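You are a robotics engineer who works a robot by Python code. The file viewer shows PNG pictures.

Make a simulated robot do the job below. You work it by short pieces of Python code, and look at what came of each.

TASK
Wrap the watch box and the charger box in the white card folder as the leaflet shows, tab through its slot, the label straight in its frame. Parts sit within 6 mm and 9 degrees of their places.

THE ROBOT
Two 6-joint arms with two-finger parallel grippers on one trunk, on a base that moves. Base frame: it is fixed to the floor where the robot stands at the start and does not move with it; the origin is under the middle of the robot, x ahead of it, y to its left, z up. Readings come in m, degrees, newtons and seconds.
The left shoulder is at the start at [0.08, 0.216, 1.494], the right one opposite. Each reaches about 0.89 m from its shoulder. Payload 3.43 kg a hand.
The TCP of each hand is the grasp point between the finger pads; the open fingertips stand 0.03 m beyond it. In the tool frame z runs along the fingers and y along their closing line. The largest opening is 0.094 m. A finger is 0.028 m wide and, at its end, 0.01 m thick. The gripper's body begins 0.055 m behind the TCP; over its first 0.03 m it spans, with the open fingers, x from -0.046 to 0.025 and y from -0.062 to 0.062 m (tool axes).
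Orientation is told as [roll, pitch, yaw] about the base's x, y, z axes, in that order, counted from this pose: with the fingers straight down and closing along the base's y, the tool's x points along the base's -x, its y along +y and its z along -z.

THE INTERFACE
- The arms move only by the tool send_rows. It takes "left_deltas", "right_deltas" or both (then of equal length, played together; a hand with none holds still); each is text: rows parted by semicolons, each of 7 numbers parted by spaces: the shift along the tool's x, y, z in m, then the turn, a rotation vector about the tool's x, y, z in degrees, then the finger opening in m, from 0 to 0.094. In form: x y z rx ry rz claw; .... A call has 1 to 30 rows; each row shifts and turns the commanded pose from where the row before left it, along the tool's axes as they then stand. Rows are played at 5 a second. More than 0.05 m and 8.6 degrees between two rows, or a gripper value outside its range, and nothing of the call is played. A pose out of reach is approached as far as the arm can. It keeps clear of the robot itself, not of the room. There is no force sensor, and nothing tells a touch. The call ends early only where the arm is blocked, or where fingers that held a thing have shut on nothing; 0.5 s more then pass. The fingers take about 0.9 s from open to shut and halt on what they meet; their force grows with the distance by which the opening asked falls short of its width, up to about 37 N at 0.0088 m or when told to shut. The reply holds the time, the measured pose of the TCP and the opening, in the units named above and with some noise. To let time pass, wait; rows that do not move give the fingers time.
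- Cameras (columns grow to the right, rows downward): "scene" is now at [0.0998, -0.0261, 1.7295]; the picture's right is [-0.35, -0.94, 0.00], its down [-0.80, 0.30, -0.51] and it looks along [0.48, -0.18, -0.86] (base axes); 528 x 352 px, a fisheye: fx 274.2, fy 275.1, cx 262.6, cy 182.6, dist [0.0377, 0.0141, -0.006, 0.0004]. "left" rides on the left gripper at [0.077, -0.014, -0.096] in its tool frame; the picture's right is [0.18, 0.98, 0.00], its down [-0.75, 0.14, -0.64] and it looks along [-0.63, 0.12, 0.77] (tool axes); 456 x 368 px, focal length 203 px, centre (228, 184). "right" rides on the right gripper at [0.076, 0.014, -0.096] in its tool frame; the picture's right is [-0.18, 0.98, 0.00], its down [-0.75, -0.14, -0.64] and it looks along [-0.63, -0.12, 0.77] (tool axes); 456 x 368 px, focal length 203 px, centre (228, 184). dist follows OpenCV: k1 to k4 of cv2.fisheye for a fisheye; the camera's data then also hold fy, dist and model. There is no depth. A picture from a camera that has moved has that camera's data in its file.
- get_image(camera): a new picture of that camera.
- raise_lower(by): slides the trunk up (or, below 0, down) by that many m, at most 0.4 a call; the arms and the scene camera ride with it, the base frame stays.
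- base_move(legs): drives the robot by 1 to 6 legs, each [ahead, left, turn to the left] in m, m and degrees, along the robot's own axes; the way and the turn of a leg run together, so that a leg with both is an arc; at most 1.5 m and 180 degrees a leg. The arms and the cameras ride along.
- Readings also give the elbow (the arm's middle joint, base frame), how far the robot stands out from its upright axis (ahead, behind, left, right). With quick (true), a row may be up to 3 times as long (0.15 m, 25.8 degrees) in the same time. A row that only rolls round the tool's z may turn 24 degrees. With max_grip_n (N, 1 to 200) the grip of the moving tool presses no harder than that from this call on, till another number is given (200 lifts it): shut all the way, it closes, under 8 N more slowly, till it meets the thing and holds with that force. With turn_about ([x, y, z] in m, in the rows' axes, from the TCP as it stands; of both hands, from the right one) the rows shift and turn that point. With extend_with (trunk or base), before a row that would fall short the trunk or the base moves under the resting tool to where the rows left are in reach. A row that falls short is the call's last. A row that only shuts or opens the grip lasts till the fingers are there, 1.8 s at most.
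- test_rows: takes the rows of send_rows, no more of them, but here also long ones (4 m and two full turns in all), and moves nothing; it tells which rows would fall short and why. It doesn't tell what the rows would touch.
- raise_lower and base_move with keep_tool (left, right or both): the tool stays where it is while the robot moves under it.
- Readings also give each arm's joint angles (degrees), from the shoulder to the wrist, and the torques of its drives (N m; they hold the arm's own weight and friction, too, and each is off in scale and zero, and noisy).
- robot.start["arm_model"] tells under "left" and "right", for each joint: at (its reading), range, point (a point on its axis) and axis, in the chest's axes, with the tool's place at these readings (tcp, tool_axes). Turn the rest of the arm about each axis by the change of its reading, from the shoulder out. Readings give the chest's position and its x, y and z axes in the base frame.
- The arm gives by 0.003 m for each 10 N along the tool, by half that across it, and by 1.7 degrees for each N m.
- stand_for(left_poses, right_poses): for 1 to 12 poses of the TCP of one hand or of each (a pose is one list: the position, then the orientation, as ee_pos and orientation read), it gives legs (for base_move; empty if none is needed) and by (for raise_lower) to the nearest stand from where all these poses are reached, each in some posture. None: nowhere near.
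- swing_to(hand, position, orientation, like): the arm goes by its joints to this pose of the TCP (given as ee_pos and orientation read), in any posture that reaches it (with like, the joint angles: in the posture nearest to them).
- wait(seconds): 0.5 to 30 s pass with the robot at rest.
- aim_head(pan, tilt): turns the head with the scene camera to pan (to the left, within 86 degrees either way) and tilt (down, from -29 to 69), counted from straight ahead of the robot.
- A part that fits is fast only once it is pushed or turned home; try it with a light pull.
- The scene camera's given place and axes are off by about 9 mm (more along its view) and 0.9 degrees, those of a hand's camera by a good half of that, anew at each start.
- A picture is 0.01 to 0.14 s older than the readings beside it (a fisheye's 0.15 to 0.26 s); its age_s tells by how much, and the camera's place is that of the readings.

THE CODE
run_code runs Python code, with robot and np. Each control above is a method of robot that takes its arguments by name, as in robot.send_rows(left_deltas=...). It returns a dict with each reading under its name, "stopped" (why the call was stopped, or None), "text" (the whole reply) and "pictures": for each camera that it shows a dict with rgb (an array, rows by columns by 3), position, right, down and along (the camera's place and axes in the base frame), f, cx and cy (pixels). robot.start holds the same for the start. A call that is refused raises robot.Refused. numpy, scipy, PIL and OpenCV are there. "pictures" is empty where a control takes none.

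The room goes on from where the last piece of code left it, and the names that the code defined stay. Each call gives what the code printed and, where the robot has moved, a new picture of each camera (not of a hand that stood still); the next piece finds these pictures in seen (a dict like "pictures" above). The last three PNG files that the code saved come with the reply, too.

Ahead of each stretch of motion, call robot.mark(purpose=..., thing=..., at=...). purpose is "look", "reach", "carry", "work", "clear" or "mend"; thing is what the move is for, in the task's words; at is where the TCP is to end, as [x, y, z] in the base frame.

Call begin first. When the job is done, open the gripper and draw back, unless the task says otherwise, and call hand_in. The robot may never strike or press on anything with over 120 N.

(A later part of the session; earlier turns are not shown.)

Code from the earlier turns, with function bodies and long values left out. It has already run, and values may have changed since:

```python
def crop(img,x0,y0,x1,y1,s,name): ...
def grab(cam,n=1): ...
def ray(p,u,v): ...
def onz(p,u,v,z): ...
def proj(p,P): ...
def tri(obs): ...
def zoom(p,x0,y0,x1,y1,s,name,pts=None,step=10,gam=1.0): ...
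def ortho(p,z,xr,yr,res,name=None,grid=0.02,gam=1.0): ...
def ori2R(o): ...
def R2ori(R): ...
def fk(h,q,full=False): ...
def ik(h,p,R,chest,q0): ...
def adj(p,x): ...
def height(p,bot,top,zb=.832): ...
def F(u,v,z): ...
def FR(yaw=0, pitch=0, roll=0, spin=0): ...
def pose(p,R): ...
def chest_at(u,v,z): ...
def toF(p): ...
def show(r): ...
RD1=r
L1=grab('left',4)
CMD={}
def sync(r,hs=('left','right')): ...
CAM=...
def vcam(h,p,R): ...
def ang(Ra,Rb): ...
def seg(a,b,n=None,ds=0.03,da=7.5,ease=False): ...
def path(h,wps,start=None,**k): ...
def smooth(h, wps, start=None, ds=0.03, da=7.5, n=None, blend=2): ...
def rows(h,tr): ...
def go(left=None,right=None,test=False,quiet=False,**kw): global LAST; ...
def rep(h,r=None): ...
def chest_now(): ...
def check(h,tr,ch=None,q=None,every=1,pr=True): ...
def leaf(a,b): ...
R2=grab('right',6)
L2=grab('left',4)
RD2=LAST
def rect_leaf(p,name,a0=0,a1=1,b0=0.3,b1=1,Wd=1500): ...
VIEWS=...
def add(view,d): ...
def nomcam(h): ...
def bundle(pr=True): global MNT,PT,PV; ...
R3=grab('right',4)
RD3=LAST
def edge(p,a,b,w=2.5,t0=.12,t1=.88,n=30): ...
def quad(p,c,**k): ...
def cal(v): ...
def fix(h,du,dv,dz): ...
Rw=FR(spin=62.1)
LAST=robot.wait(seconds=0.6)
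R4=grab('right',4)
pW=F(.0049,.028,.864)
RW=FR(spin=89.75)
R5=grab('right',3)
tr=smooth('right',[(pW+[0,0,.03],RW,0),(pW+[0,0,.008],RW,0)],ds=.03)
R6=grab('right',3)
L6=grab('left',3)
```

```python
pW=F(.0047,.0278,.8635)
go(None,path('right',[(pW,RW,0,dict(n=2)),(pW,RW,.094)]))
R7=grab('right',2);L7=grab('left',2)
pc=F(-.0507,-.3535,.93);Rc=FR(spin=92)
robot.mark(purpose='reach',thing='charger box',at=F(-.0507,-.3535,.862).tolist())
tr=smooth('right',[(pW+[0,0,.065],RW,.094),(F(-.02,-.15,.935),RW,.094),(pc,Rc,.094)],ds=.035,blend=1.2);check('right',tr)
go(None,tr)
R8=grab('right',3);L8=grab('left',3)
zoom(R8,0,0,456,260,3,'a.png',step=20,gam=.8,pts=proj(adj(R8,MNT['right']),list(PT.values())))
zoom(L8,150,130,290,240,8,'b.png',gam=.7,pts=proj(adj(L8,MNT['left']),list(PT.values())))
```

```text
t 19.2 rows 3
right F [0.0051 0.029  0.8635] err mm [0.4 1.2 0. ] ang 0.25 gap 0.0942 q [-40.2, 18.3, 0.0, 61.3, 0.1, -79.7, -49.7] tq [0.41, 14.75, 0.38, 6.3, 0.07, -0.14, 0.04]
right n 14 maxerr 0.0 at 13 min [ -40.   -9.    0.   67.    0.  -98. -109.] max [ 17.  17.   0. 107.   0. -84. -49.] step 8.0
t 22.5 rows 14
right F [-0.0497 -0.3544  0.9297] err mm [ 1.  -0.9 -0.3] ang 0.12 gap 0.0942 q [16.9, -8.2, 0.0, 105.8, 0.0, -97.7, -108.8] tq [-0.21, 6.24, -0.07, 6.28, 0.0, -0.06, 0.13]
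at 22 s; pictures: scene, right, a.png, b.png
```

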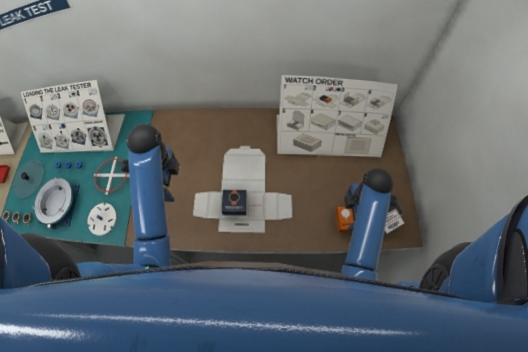

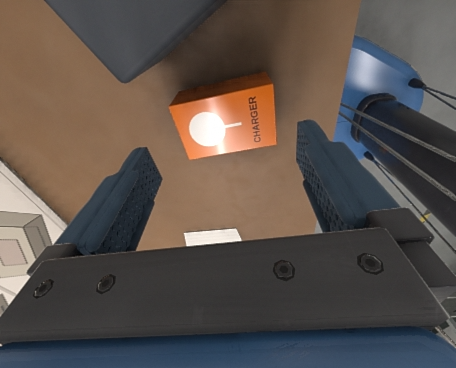

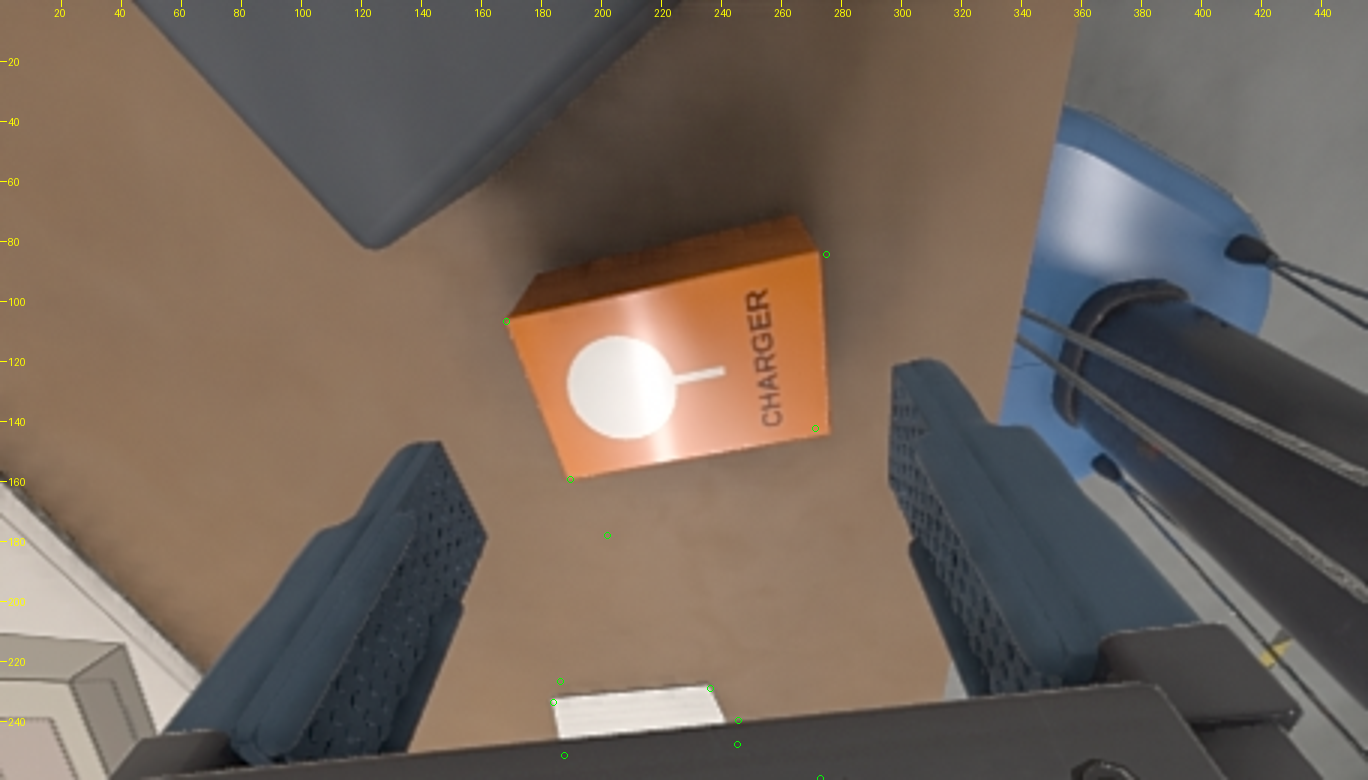

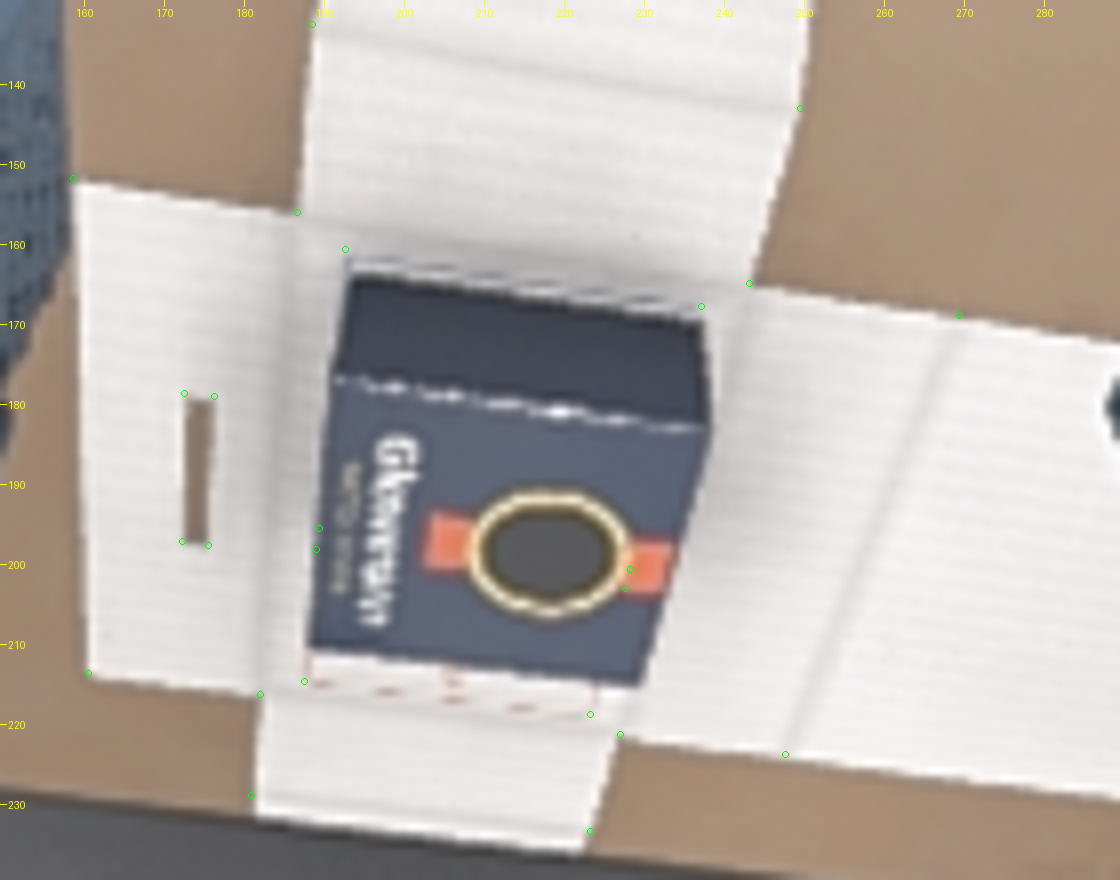

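```python
def ccam(h,p,pose=None):
    # calibrated camera from the commanded pose (less noisy than one reading)
    a=adj(p,MNT[h]) 
    if pose is not None:
        b=adj(vcam(h,pose[0],pose[1]),MNT[h]);a=dict(a)
        for k in('position','right','down','along'): a[k]=b[k]
    return a
q=quad(R8,[(168.5,106),(272.8,83),(275.6,143.7),(189,159)])
for cam in(ccam('right',R8),ccam('right',R8,CMD['right'])):
    B=np.array([toF(onz(cam,*c,.8588)) for c in q]);an=[np.degrees(np.arctan2(*(B[i]-B[i-1])[1::-1])) for i in range(4)];an=[(a+45)%90-45 for a in an]
    print(B.mean(0),[np.linalg.norm(B[i]-B[i-1]) for i in range(4)],an)
# nominal mount as reported
for h,p,rd in[('right',R8,LAST),('right',R3,RD3),('right',R2,RD2),('left',L2,RD2),('left',L1,RD1)]:
    R=ori2R(rd[h+'_orientation']);print(h,R.T@(p['position']-rd[h+'_ee_pos']),R.T@p['along'],R.T@p['right'])
```

```text
[-0.051  -0.354   0.8588] [np.float64(0.04896833561904688), np.float64(0.08002608797546282), np.float64(0.04936895065282602), np.float64(0.07915086369716495)] [np.float64(3.3978739601875816), np.float64(3.315059535189306), np.float64(2.3802688480383836), np.float64(3.029780104676526)]
[-0.052  -0.3537  0.8588] [np.float64(0.0487425297005062), np.float64(0.07955601113691858), np.float64(0.049127072585727946), np.float64(0.07872806517024966)] [np.float64(3.462346745207185), np.float64(3.3959994314615756), np.float64(2.495114693292294), np.float64(3.120535966712211)]
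right [ 0.0755  0.0143 -0.0973] [-0.6293 -0.1205  0.7678] [-0.1862  0.9825  0.0015]
right [ 0.0749  0.0134 -0.0969] [-0.6302 -0.1188  0.7673] [-0.1855  0.9826 -0.0003]
right [ 0.0764  0.0141 -0.0955] [-0.6302 -0.1186  0.7674] [-0.1841  0.9829  0.0009]
left [ 0.0756 -0.0125 -0.0965] [-0.6315  0.1178  0.7664] [0.1836 0.983  0.0003]
left [ 0.0762 -0.0137 -0.0961] [-0.6328  0.1177  0.7653] [0.1827 0.9832 0.    ]
at 22 s; pictures: none, as the robot has not moved
```

```python
CAM['left']=(np.array([.0762,-.0138,-.0963]),CAM['left'][1]);CAM['right']=(np.array([.0760,.0140,-.0963]),CAM['right'][1])
pg=F(-.0517,-.3538,.862);Rc=FR(spin=93.1)
go(None,path('right',[(pg,Rc,.094,dict(n=4,ease=True)),(pg,Rc,0.0)]),max_grip_n=12)
pC=F(.0046,-.0459,.8635)
robot.mark(purpose='carry',thing='charger box',at=pC.tolist())
tr=smooth('right',[(pg+[0,0,.035],Rc,0),(F(.0046,-.056,.89),RW,0),(pC+[0,0,.008],RW,0)],ds=.03);check('right',tr)
go(None,tr)
R9=grab('right',3);L9=grab('left',3)
zoom(R9,60,0,400,250,4,'a.png',gam=.8,pts=proj(adj(R9,MNT['right']),list(PT.values())))
```

```text
t 25.2 rows 5
right F [-0.0503 -0.3532  0.8616] err mm [ 1.4  0.6 -0.4] ang 0.21 gap 0.0833 q [17.0, -7.4, 0.0, 92.7, 0.0, -85.1, -110.1] tq [0.44, 6.68, 0.16, 6.3, 0.11, -0.01, 0.09]
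right n 13 maxerr 0.0 at 11 min [ -32.   -9.    0.   75.   -0.  -91. -110.] max [ 17.  10.   0. 100.   0. -85. -57.] step 6.0
t 28.3 rows 13
right F [ 0.0051 -0.0447  0.8708] err mm [ 0.5  1.2 -0.7] ang 0.18 gap 0.0833 q [-32.5, 9.6, 0.0, 75.1, -0.2, -84.6, -57.3] tq [0.58, 12.72, 0.19, 6.69, 0.21, -0.02, 0.02]
at 28 s; pictures: scene, right, a.png
```

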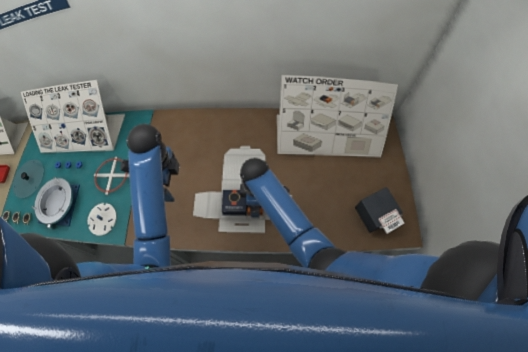

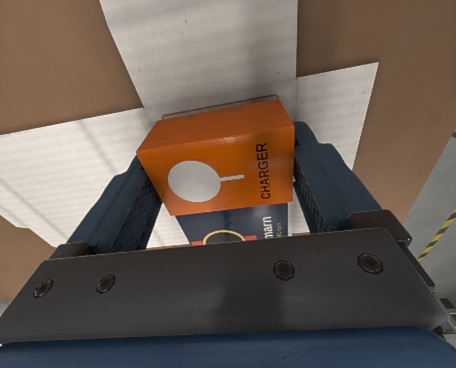

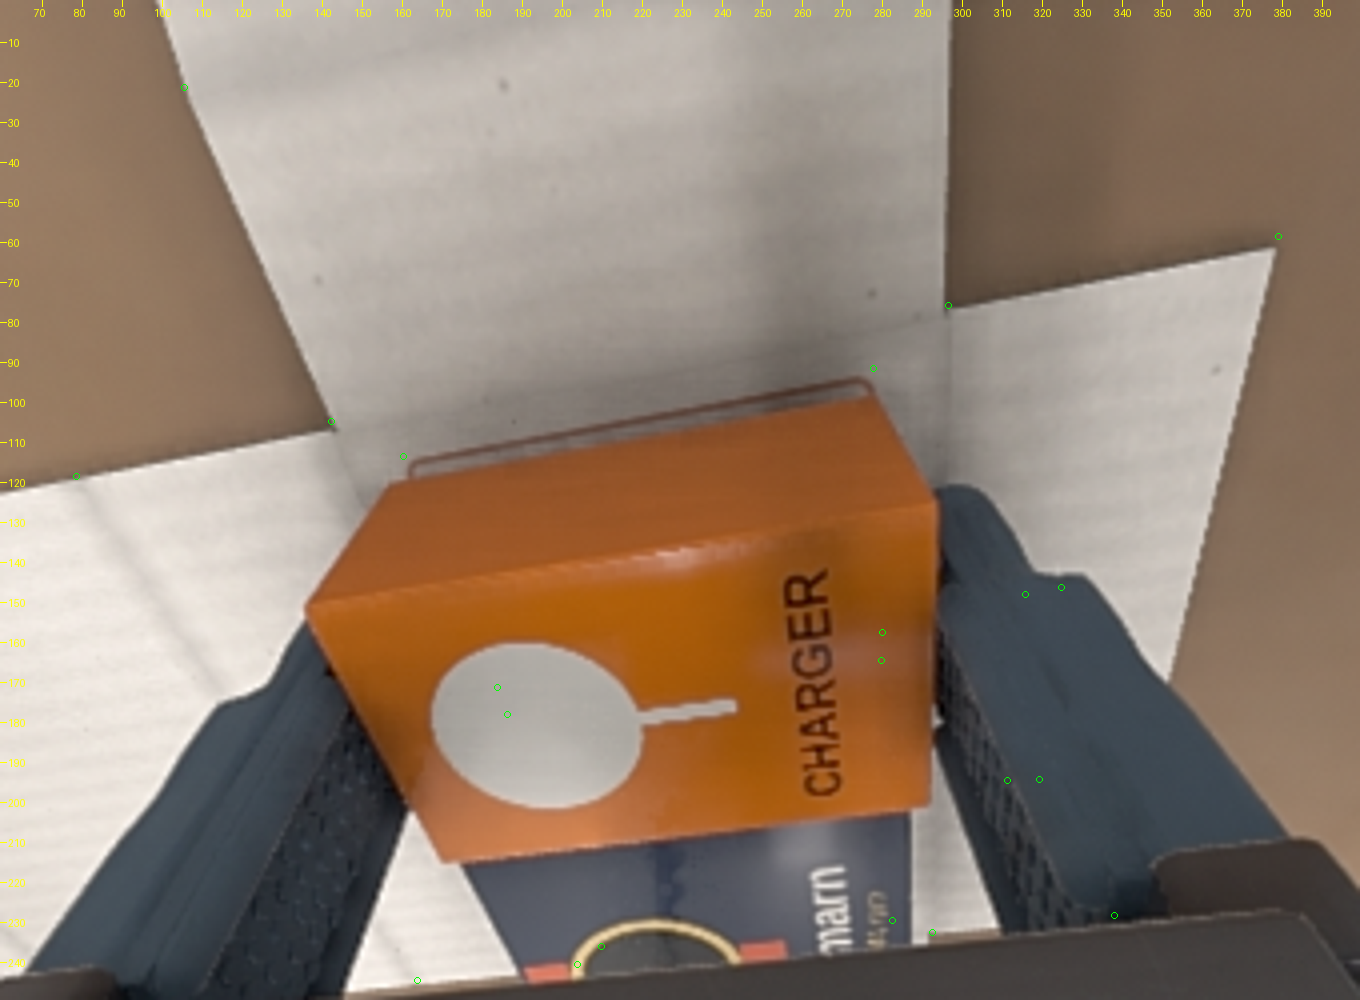

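```python
VIEWS['R9']=('right',R9);VIEWS['R6']=('right',R6);VIEWS['R4']=('right',R4)
add('R9',{'bBR':(143.4,106.5),'bFR':(295.7,77),'fwR':(378.2,61.4),'C_BR':(160.7,115.4),'C_FR':(277.2,93.8),'lidcR':(79,119.6)})
add('R6',{'slot0R':(329,31.5),'slot1R':(341.8,29),'slot0L':(320,118),'slot1L':(330,116.6),'C_BL':(147.7,78.2),'C_FL':(277.7,50.4)})
add('R4',{'wt_BR':(117.6,120.2),'wt_FL':(291.9,215.8),'wt_BL':(178.9,228.8),'wRe_f':(209.5,238.3)})
bundle(False)
for k in['bBR','bFR','bFL','bBL','wRe_n','wRe_f','wLe_n','wLe_f','C_FL','C_FR','C_BL','C_BR','fwR','fwL','slot0R','slot1R','slot0L','slot1L','wt_BR']: print(k,(toF(PT[k])*1000).round(1))
c=cal('R9')
for z in(.8295,.8305):
    B=np.array([toF(onz(c,*x,z)) for x in[(157,120),(278,98)]]);print(B,np.linalg.norm(B[0]-B[1]))
for z in(.867,.869):
    B=np.array([toF(onz(c,*x,z)) for x in[(135.3,151),(293.7,124.5),(292,200.3),(170,215)]]);print(B,B.mean(0))
```

```text
rms 0.5687619342432769 {'left': array([-1.5553, -0.4167,  8.1036,  0.5702,  0.2783, -0.0772]), 'right': array([ 5.2402, -1.0601, 12.6593,  0.1417, -0.4306, -0.372 ]), 'scene': array([ 5.8115, -2.6718,  5.7684, -0.525 ,  0.9017, -0.6918])} hw 13.301070870436648
{'L0': array([ 0.089 , -0.1135,  0.279 ,  0.0346,  0.0181,  0.0137]), 'L1': array([ 0.3315,  0.2523, -0.3186, -0.0184,  0.0063, -0.0003]), 'L2': array([-0.0613, -0.2557, -0.2192,  0.0167,  0.0052, -0.0111]), 'R0': array([1.3819, 0.208 , 0.9786, 0.0227, 0.0884, 0.0494]), 'R1': array([-1.0547,  0.9424, -1.3165, -0.0059, -0.1145, -0.0417]), 'S0': array([-0.0702, -0.2063, -0.2748,  0.0106, -0.0184,  0.0251]), 'S2': array([ 0.1805,  0.1521,  0.3882, -0.0207,  0.0343, -0.0383]), 'R3': array([ 0.468 , -0.5034,  0.229 , -0.0138, -0.0326,  0.0281]), 'R9': array([ 0.1203, -0.3787, -0.6565,  0.0145,  0.0135, -0.0209]),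 'R6': array([-0.1414,  0.0444,  0.3451, -0.0061, -0.0101,  0.0091]), 'R4': array([ 0.1979, -0.4955,  0.1416,  0.0048,  0.0333, -0.0334])}
bBR [ 53.7 -78.1 820.7]
bFR [-45.9 -77.8 821.9]
bFL [-45.8  78.  821.1]
bBL [ 53.6  77.3 820.3]
wRe_n [ -38.1 -171.8  821.5]
wRe_f [  45.  -172.3  821.5]
wLe_n [-37.9 171.7 821.1]
wLe_f [ 45.7 171.7 821. ]
C_FL [-34.7 -20.8 821.1]
C_FR [-34.7 -70.3 821.8]
C_BL [ 44.3 -20.9 820.9]
C_BR [ 44.1 -70.5 821.4]
fwR [-92.1 -77.7 821.9]
fwL [-92.3  77.9 821.6]
slot0R [-61.8 -24.4 821.5]
slot1R [-68.4 -24.3 821.5]
slot0L [-61.9  24.1 821.3]
slot1L [-68.4  24.2 821.5]
wt_BR [ -19.7 -304.1  858.6]
[[ 0.0444 -0.0706  0.8295]
 [-0.0337 -0.0702  0.8295]] 0.07812931747258157
[[ 0.0439 -0.0709  0.8305]
 [-0.0336 -0.0705  0.8305]] 0.07752150244650415
[[ 0.0455 -0.0695  0.867 ]
 [-0.0344 -0.0694  0.867 ]
 [-0.0342 -0.0195  0.867 ]
 [ 0.0458 -0.0197  0.867 ]] [ 0.0057 -0.0445  0.867 ]
[[ 0.0442 -0.0705  0.869 ]
 [-0.0339 -0.0703  0.869 ]
 [-0.0337 -0.0216  0.869 ]
 [ 0.0445 -0.0217  0.869 ]] [ 0.0053 -0.046   0.869 ]
at 28 s; pictures: none, as the robot has not moved
```

```python
pC=F(.0041,-.0463,.8635)
go(None,path('right',[(pC,RW,0,dict(n=2)),(pC,RW,.094)]))
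RWL=FR(spin=-90.2);RWR=FR(spin=89.8)
pL=F(.0039,.177,.866);pR=F(.003,-.1775,.866)
robot.mark(purpose='reach',thing='side flaps of the card folder',at=F(.003,-.1775,.85).tolist())
tr=smooth('right',[(pC+[0,-0,.02],RW,.094),(F(.0035,-.12,.885),RWR,.094),(pR,RWR,.094)],ds=.025,n=8)
tl=smooth('left',[(pL,RWL,.094)],n=8)
go(tl,tr)
Ra=grab('right',3);La=grab('left',3)
zoom(La,100,80,360,240,5,'a.png',gam=.8,pts=proj(adj(La,MNT['left']),list(PT.values())))
zoom(Ra,100,80,360,240,5,'b.png',gam=.8,pts=proj(adj(Ra,MNT['right']),list(PT.values())))
```

```text
t 29.3 rows 3
right F [ 0.0057 -0.0441  0.8633] err mm [ 1.6  2.2 -0.2] ang 0.11 gap 0.0938 q [-32.4, 9.9, 0.0, 73.1, -0.2, -83.0, -57.4] tq [0.39, 12.75, 0.3, 6.33, 0.02, -0.13, 0.07]
t 31.3 rows 8
left F [0.005  0.1769 0.8672] err mm [ 1.1 -0.1  1.2] ang 0.28 gap 0.0941 q [2.0, -0.8, 0.0, 86.6, 0.2, -85.8, -92.5] tq [0.44, 8.06, -0.19, 8.04, 0.13, -0.04, 0.07]
right F [ 0.0051 -0.177   0.866 ] err mm [2.1 0.5 0. ] ang 0.12 gap 0.0938 q [-14.2, 0.9, 0.0, 84.7, -0.1, -85.5, -75.6] tq [0.17, 9.46, 0.33, 6.79, 0.05, -0.13, 0.09]
at 31 s; pictures: scene, right, left, a.png, b.png
```

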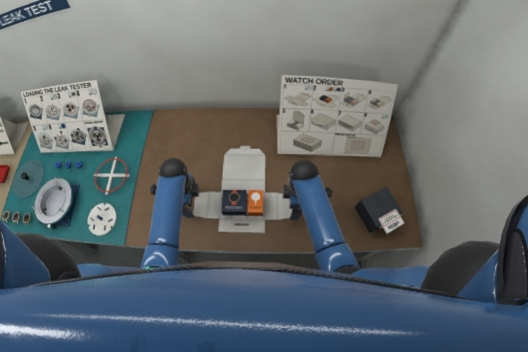

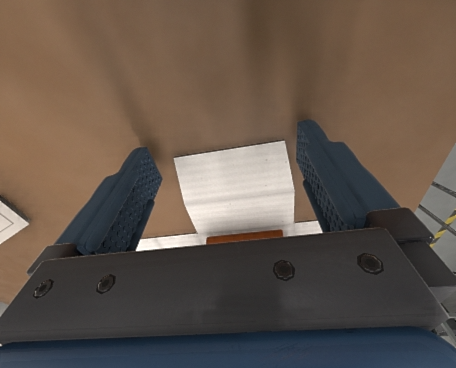

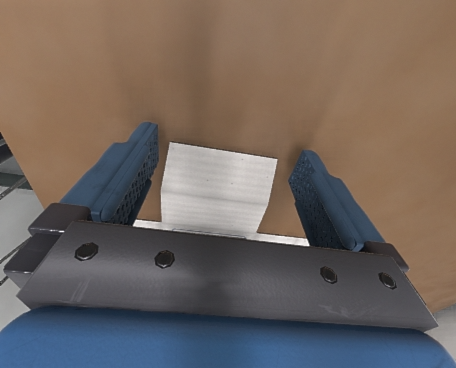

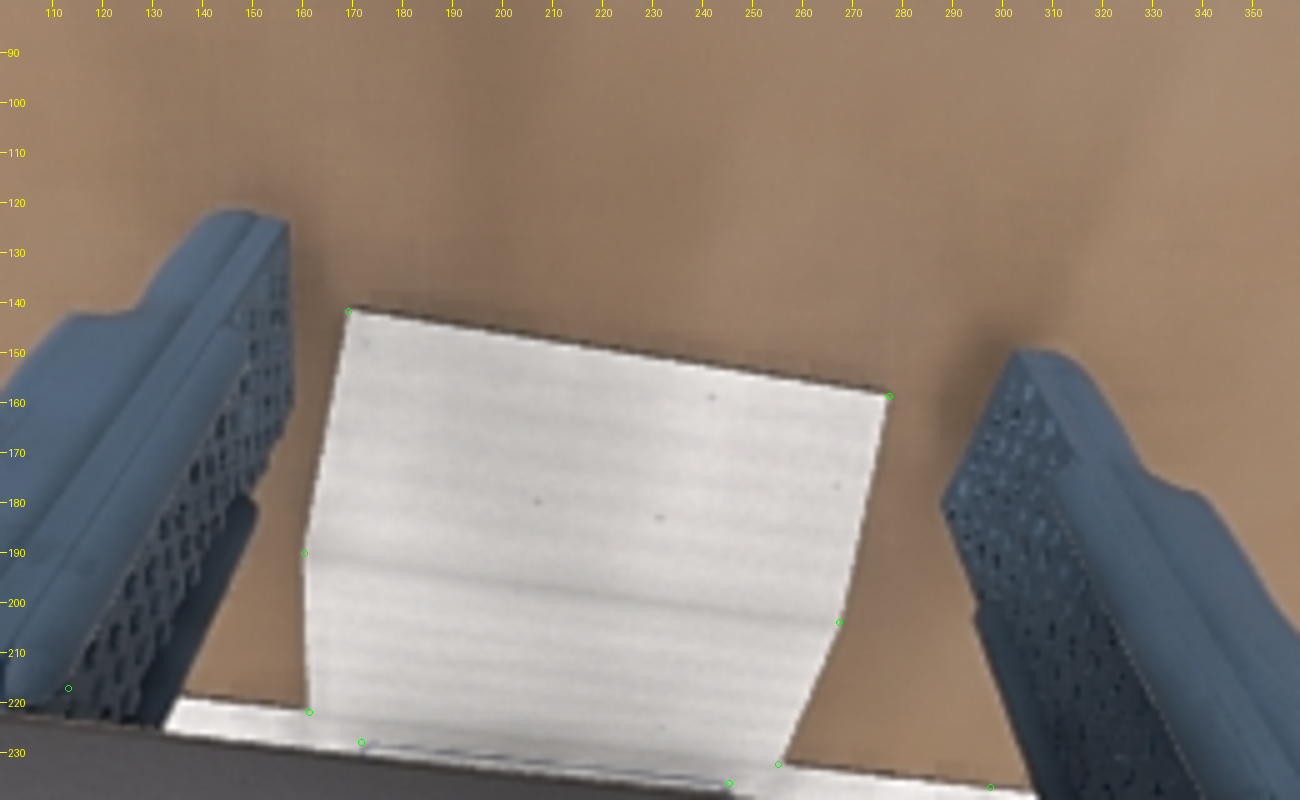

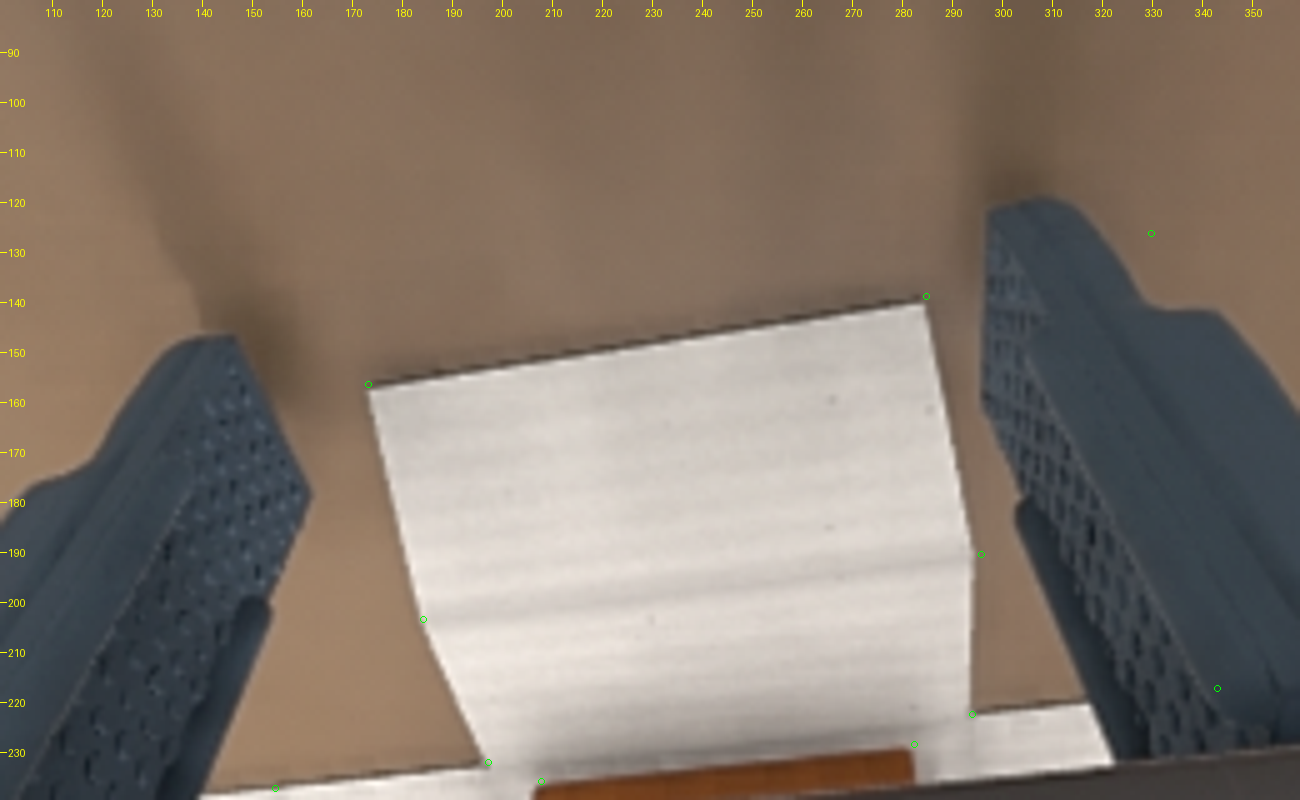

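```python
def tcam(h): return adj(vcam(h,np.zeros(3),np.eye(3)),MNT[h])
def wingmeas(h,p,c=None):
    # corners of the flap end in the tool frame, plane at right angles to the tool
    s='L' if h=='left' else 'R';cam=adj(p,MNT[h])
    c=proj(cam,[PT['w%sc_n'%s],PT['w%se_n'%s],PT['w%se_f'%s],PT['w%sc_f'%s]]) if c is None else c
    for it in range(2):
        Ls=[edge(p,c[i],c[i+1],w=3.5 if it==0 else 2,t0=[.4,.1,.1][i],t1=[.9,.9,.6][i]) for i in range(3)]
        e=[np.cross(Ls[i],Ls[i+1]) for i in range(2)];e=[x[:2]/x[2] for x in e]
        c=np.array([c[0]+e[0]-c[1],e[0],e[1],c[3]+e[1]-c[2]])
    t=tcam(h);X=np.array([onz(t,*x,.04) for x in e]);k=.0834/np.linalg.norm(X[0]-X[1]);X=t['position']+(X-t['position'])*k
    return X*1000,np.array(e)
for h,p in(('left',La),('right',Ra)):
    X,e=wingmeas(h,p);print(h,X.round(2),X.mean(0).round(2),e.round(2))
```

```text
left [[ -6.73 -43.21  46.32]
 [ -5.94  40.18  46.32]] [-6.33 -1.51 46.32] [[169.45 141.64]
 [277.26 158.65]]
right [[ -6.63  43.32  45.73]
 [ -6.44 -40.08  45.73]] [-6.53  1.62 45.73] [[284.26 140.01]
 [173.05 157.5 ]]
at 31 s; pictures: none, as the robot has not moved
```

```python
def tshift(h,d,g=None,n=1):
    p,R,g0=CMD[h];return path(h,[(p+R@np.array(d)/1000,R,g0 if g is None else g,dict(n=n))])
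go(tshift('left',[-1.2,-1.5,12],n=2),tshift('right',[-1.4,1.6,11.5],n=2))
def both_meas():
    global Lb,Rb
    Rb=grab('right',3);Lb=grab('left',3);o={}
    for h,p in(('left',Lb),('right',Rb)):
        X,e=wingmeas(h,p);print(h,X.mean(0).round(2),'cmd z',CMD[h][0][2].round(4));o[h]=X.mean(0)
    return o
m=both_meas()
zoom(Lb,100,80,360,240,5,'a.png',gam=.8);zoom(Rb,100,80,360,240,5,'b.png',gam=.8)
```

```text
t 32.2 rows 2
left F [0.0038 0.1773 0.854 ] err mm [1.4 1.5 0. ] ang 0.2 gap 0.0941 q [1.9, -0.6, 0.0, 84.3, 0.2, -83.6, -92.4] tq [0.64, 8.11, 0.05, 7.91, 0.15, -0.02, 0.07]
right F [ 0.0039 -0.1757  0.8538] err mm [ 2.5  0.4 -0.7] ang 0.15 gap 0.0938 q [-14.6, 1.1, 0.0, 82.3, -0.2, -83.3, -75.3] tq [0.89, 9.98, 0.26, 6.07, 0.1, -0.03, 0.05]
left [-5.75 -0.59 34.75] cmd z 0.854
right [-5.28 -0.44 33.88] cmd z 0.8545
at 32 s; pictures: scene, right, left, a.png, b.png
```

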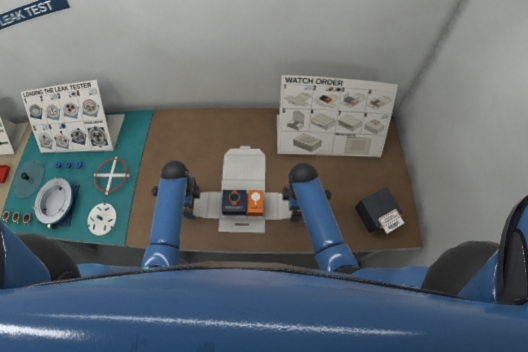

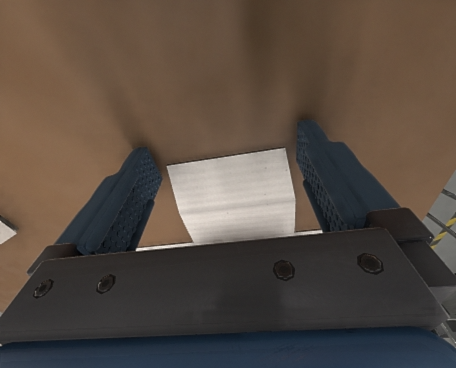

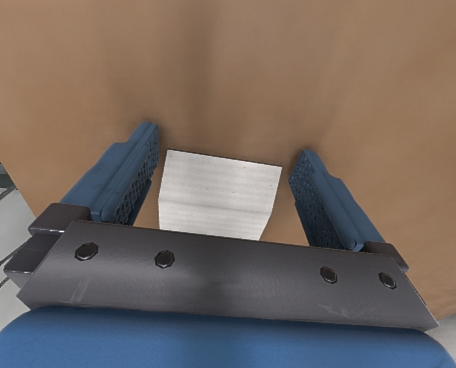

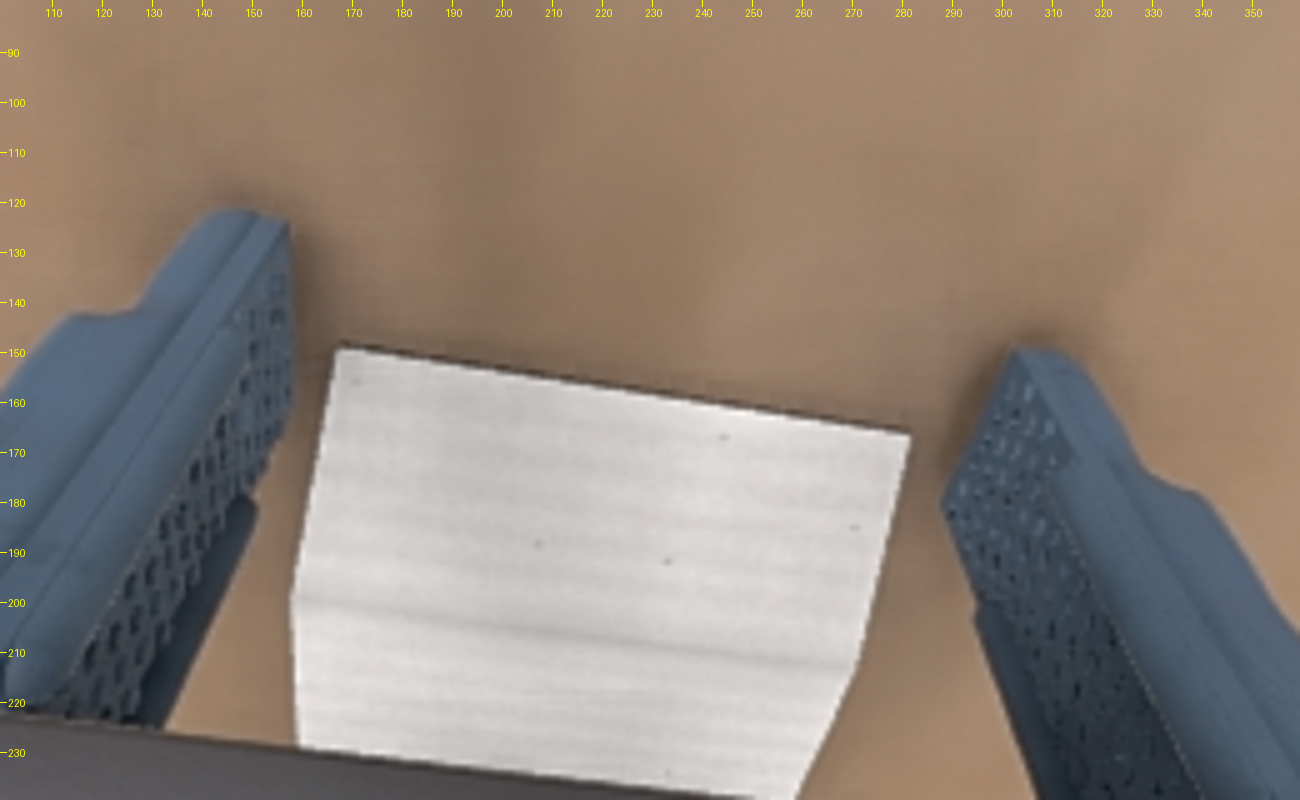

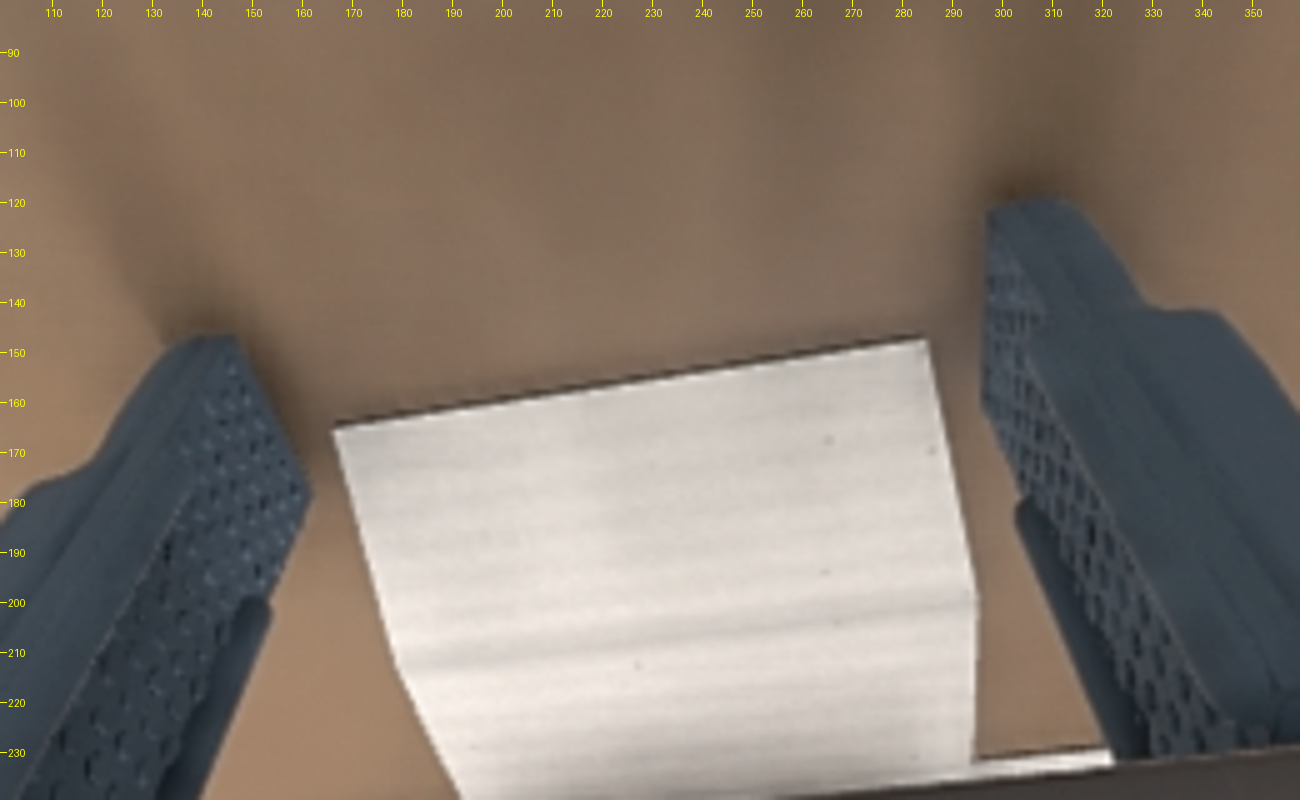

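```python
go(tshift('left',[-1.5,-.4,7]),tshift('right',[-1,-.3,6.2]))
m=both_meas()
zoom(Lb,100,80,360,240,5,'a.png',gam=.8);zoom(Rb,100,80,360,240,5,'b.png',gam=.8)
```

```text
t 32.8 rows 1
left F [0.0024 0.1755 0.8495] err mm [0.4 1.2 2.5] ang 0.14 gap 0.0938 q [1.6, -0.3, 0.0, 83.1, 0.0, -82.8, -92.1] tq [0.66, 6.07, -0.08, 6.35, 0.34, 0.05, 0.09]
right F [ 0.0031 -0.1754  0.8498] err mm [ 1.4 -0.3  1.5] ang 0.19 gap 0.0938 q [-14.7, 1.5, 0.0, 81.0, -0.1, -82.6, -75.2] tq [0.8, 8.25, 0.6, 5.23, 0.24, 0.31, 0.02]
left [-4.07  0.64 30.07] cmd z 0.847
right [-4.27 -0.45 30.04] cmd z 0.8483
at 33 s; pictures: scene, right, left, a.png, b.png
```

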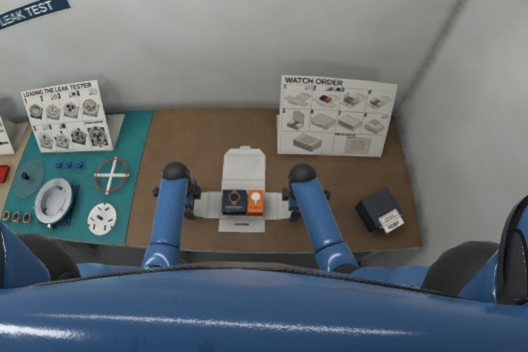

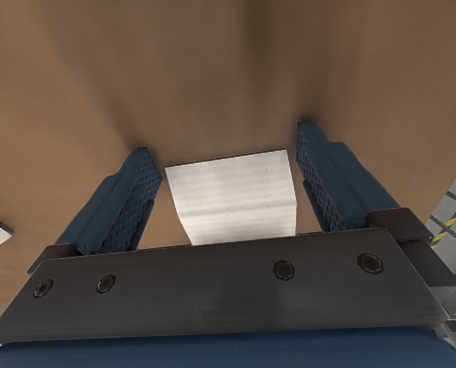

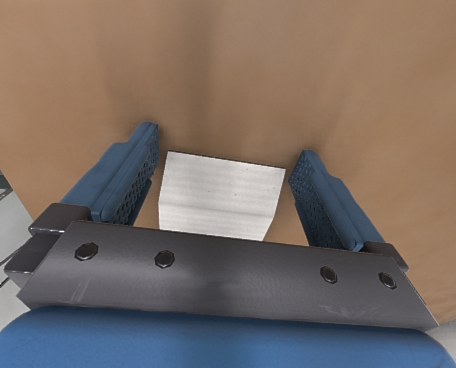

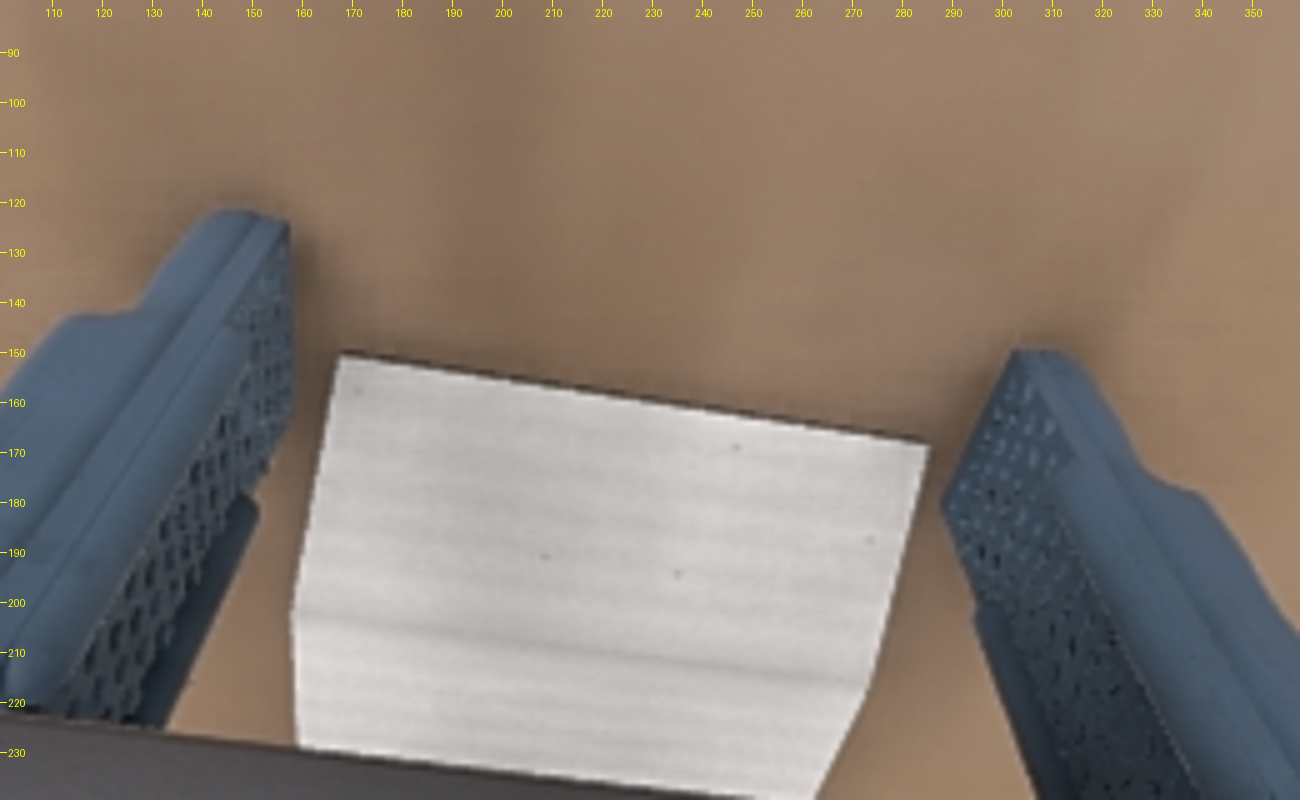

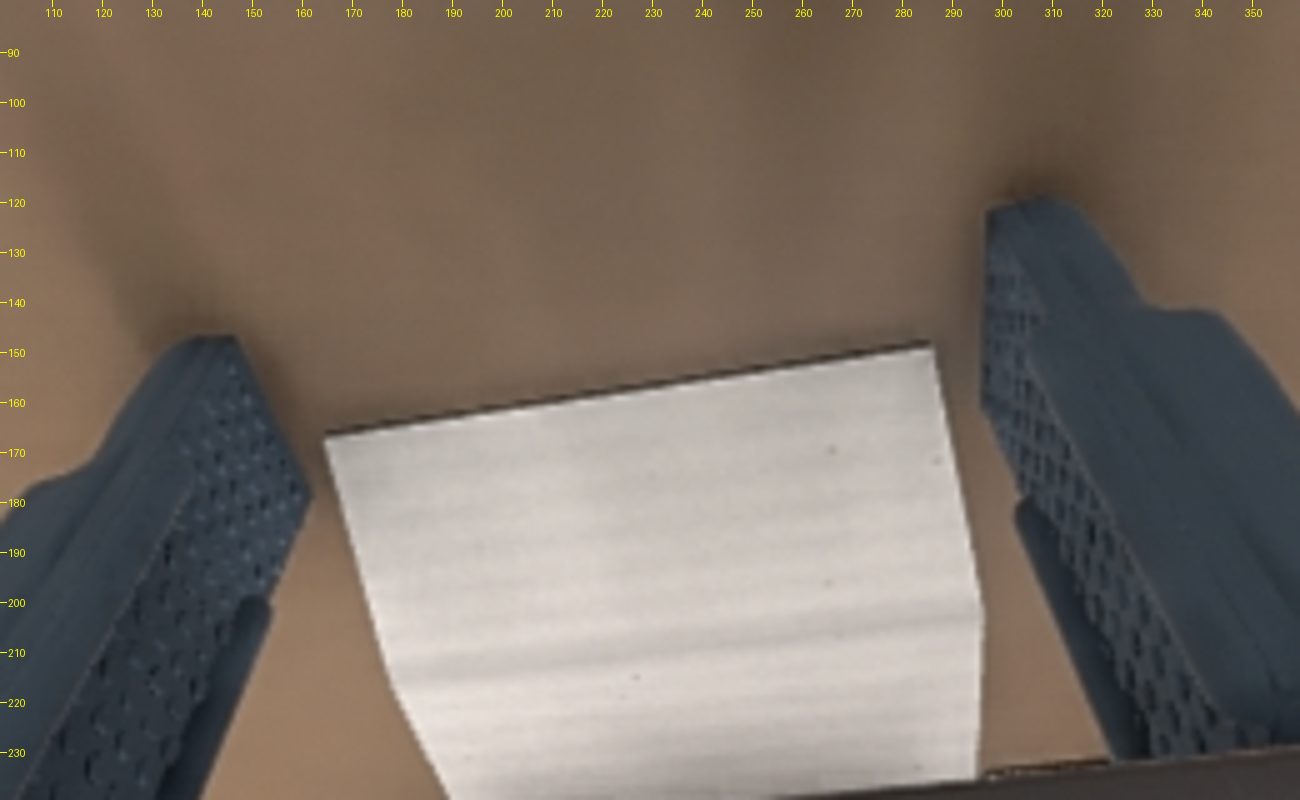

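```python
go(tshift('left',[0,0,0],g=.076,n=3),tshift('right',[0,0,0],g=.076,n=3),max_grip_n=8)
Rb=grab('right',3);Lb=grab('left',3)
zoom(Lb,100,80,360,240,5,'a.png',gam=.8);zoom(Rb,100,80,360,240,5,'b.png',gam=.8)
```

```text
t 34.5 rows 3
left F [0.0028 0.1754 0.8495] err mm [0.9 1.1 2.5] ang 0.24 gap 0.0851 q [1.5, -0.3, 0.0, 83.1, 0.0, -82.8, -92.0] tq [0.38, 6.12, -0.36, 6.13, 0.3, 0.07, 0.04]
right F [ 0.0031 -0.1752  0.8498] err mm [ 1.4 -0.1  1.5] ang 0.21 gap 0.0853 q [-14.6, 1.5, 0.0, 81.1, 0.0, -82.6, -75.3] tq [0.04, 7.71, 0.1, 4.7, 0.15, 0.1, 0.08]
at 35 s; pictures: scene, right, left, a.png, b.png
```

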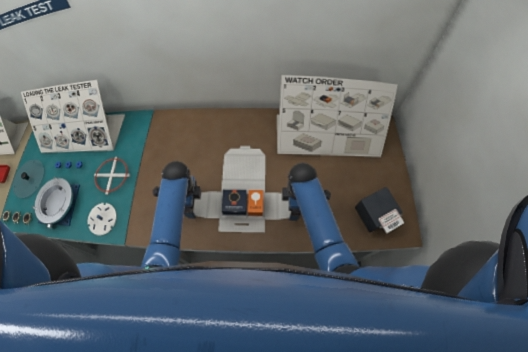

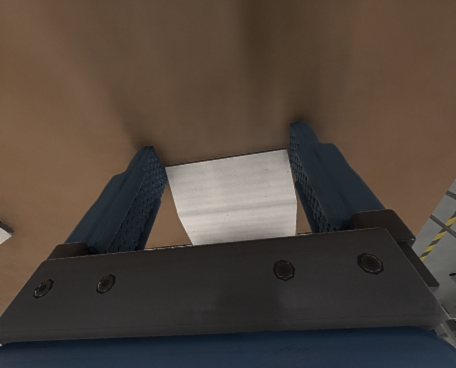

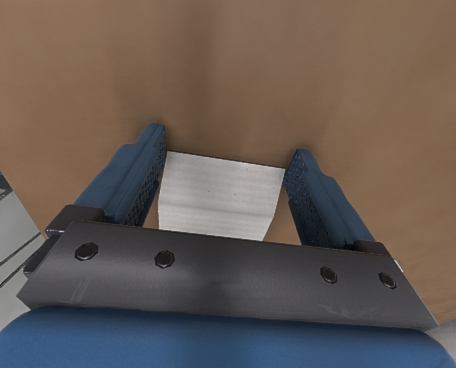

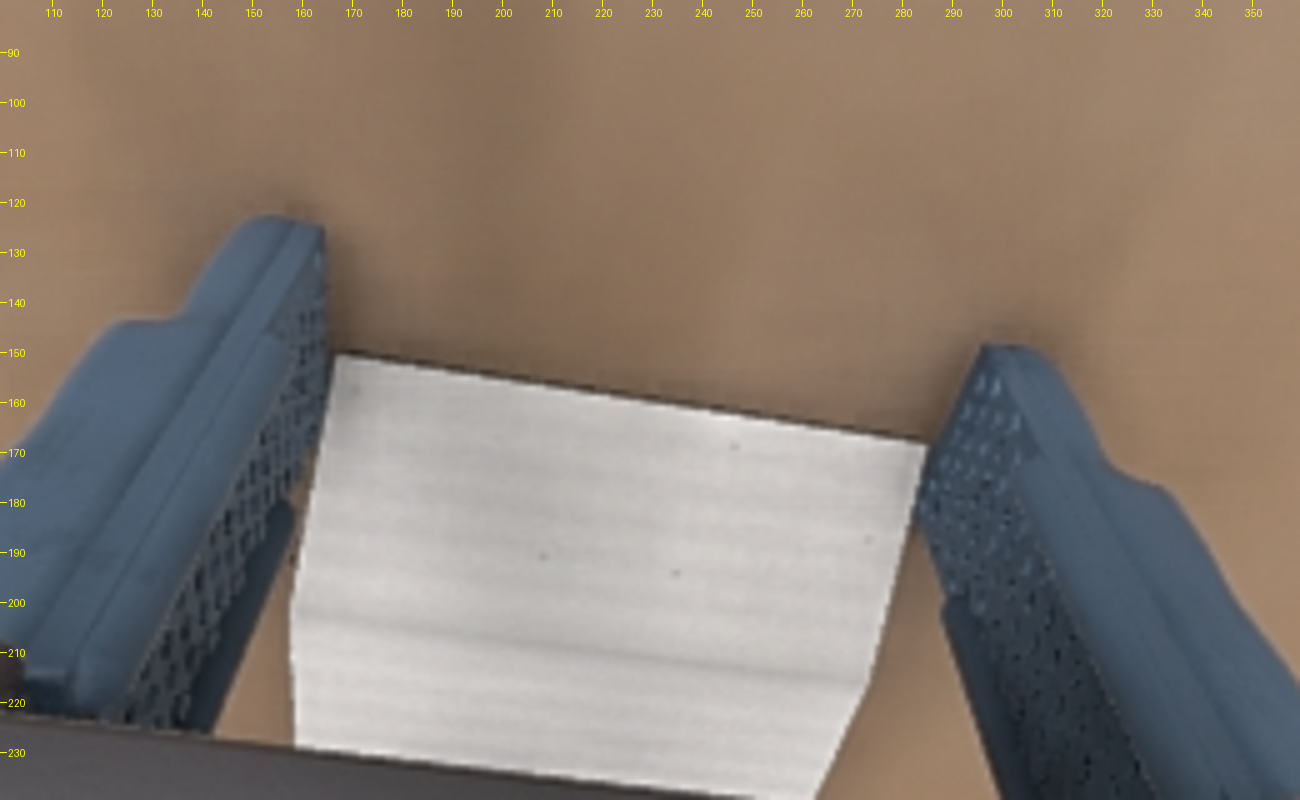

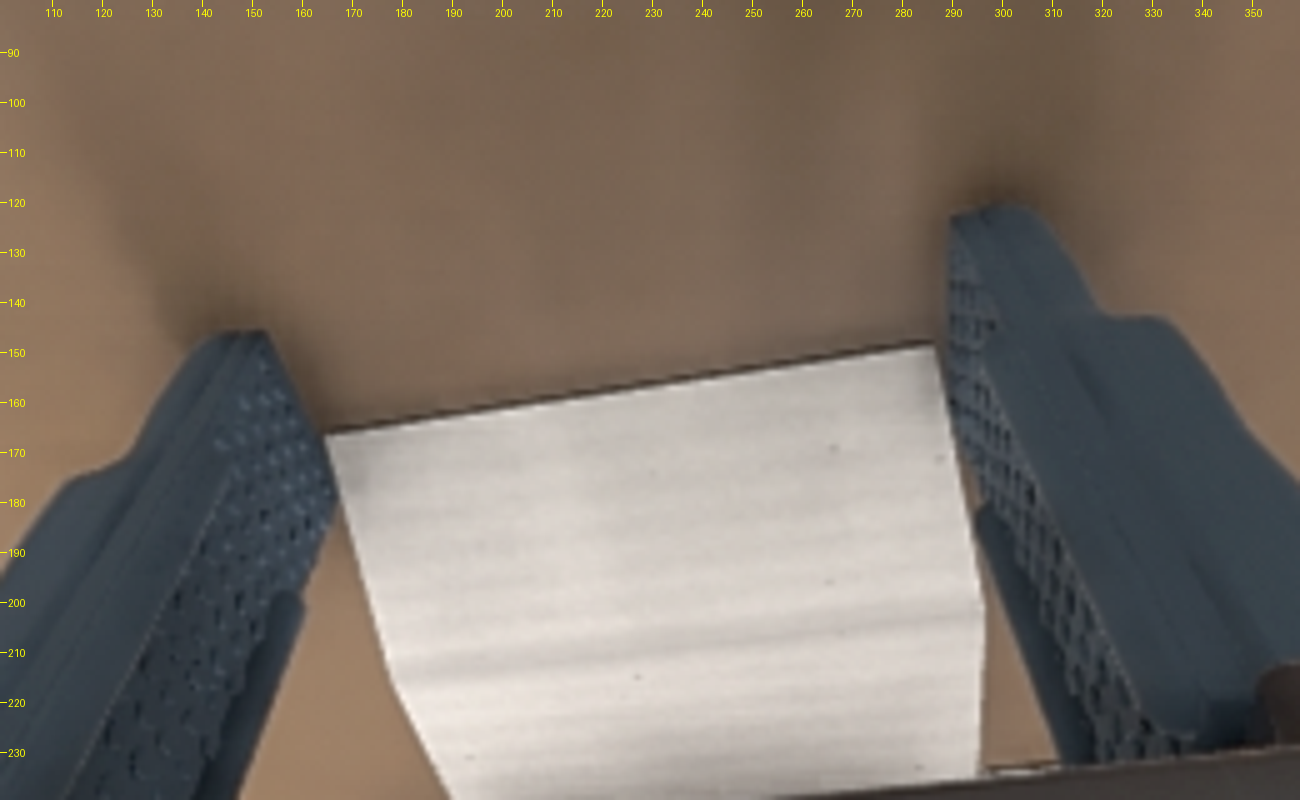

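```python
WS={h:(toF(CMD[h][0]).copy(),CMD[h][1]) for h in CMD}
def wingarc(h,angs,rad=.0845,g=.07):
    s=1 if h=='left' else -1;p,R=WS[h];o=[]
    for i,a in enumerate(angs):
        r_=rad[i] if np.ndim(rad) else rad
        o.append((F(p[0],p[1]+s*(r_*np.cos(np.radians(a))-.0845),.8495+r_*np.sin(np.radians(a))),R,g))
    return o
robot.mark(purpose='work',thing='side walls of the card folder',at=wingarc('right',[90])[0][0].tolist())
A=[2,7,14,22,30]
go(wingarc('left',A),wingarc('right',A),max_grip_n=8)
Rb=grab('right',3);Lb=grab('left',3)
zoom(Lb,100,80,360,240,5,'a.png',gam=.8);zoom(Rb,100,80,360,240,5,'b.png',gam=.8)
zoom(grab('scene',4),170,140,320,245,8,'c.png')
```

```text
t 36.0 rows 5
left F [0.0029 0.1646 0.8922] err mm [0.9 1.7 0.4] ang 0.38 gap 0.085 q [-0.3, -1.7, 0.0, 92.4, -0.2, -90.8, -90.1] tq [0.37, 7.65, -0.2, 7.9, 0.72, 0.2, 0.01]
right F [ 0.0027 -0.1643  0.8932] err mm [ 1.  -0.5  1.4] ang 0.21 gap 0.0852 q [-16.4, 0.6, 0.0, 89.6, -0.1, -90.3, -73.5] tq [-0.78, 9.67, 0.38, 6.87, 0.64, 0.17, 0.13]
at 36 s; pictures: scene, right, left, a.png, b.png, c.png
```

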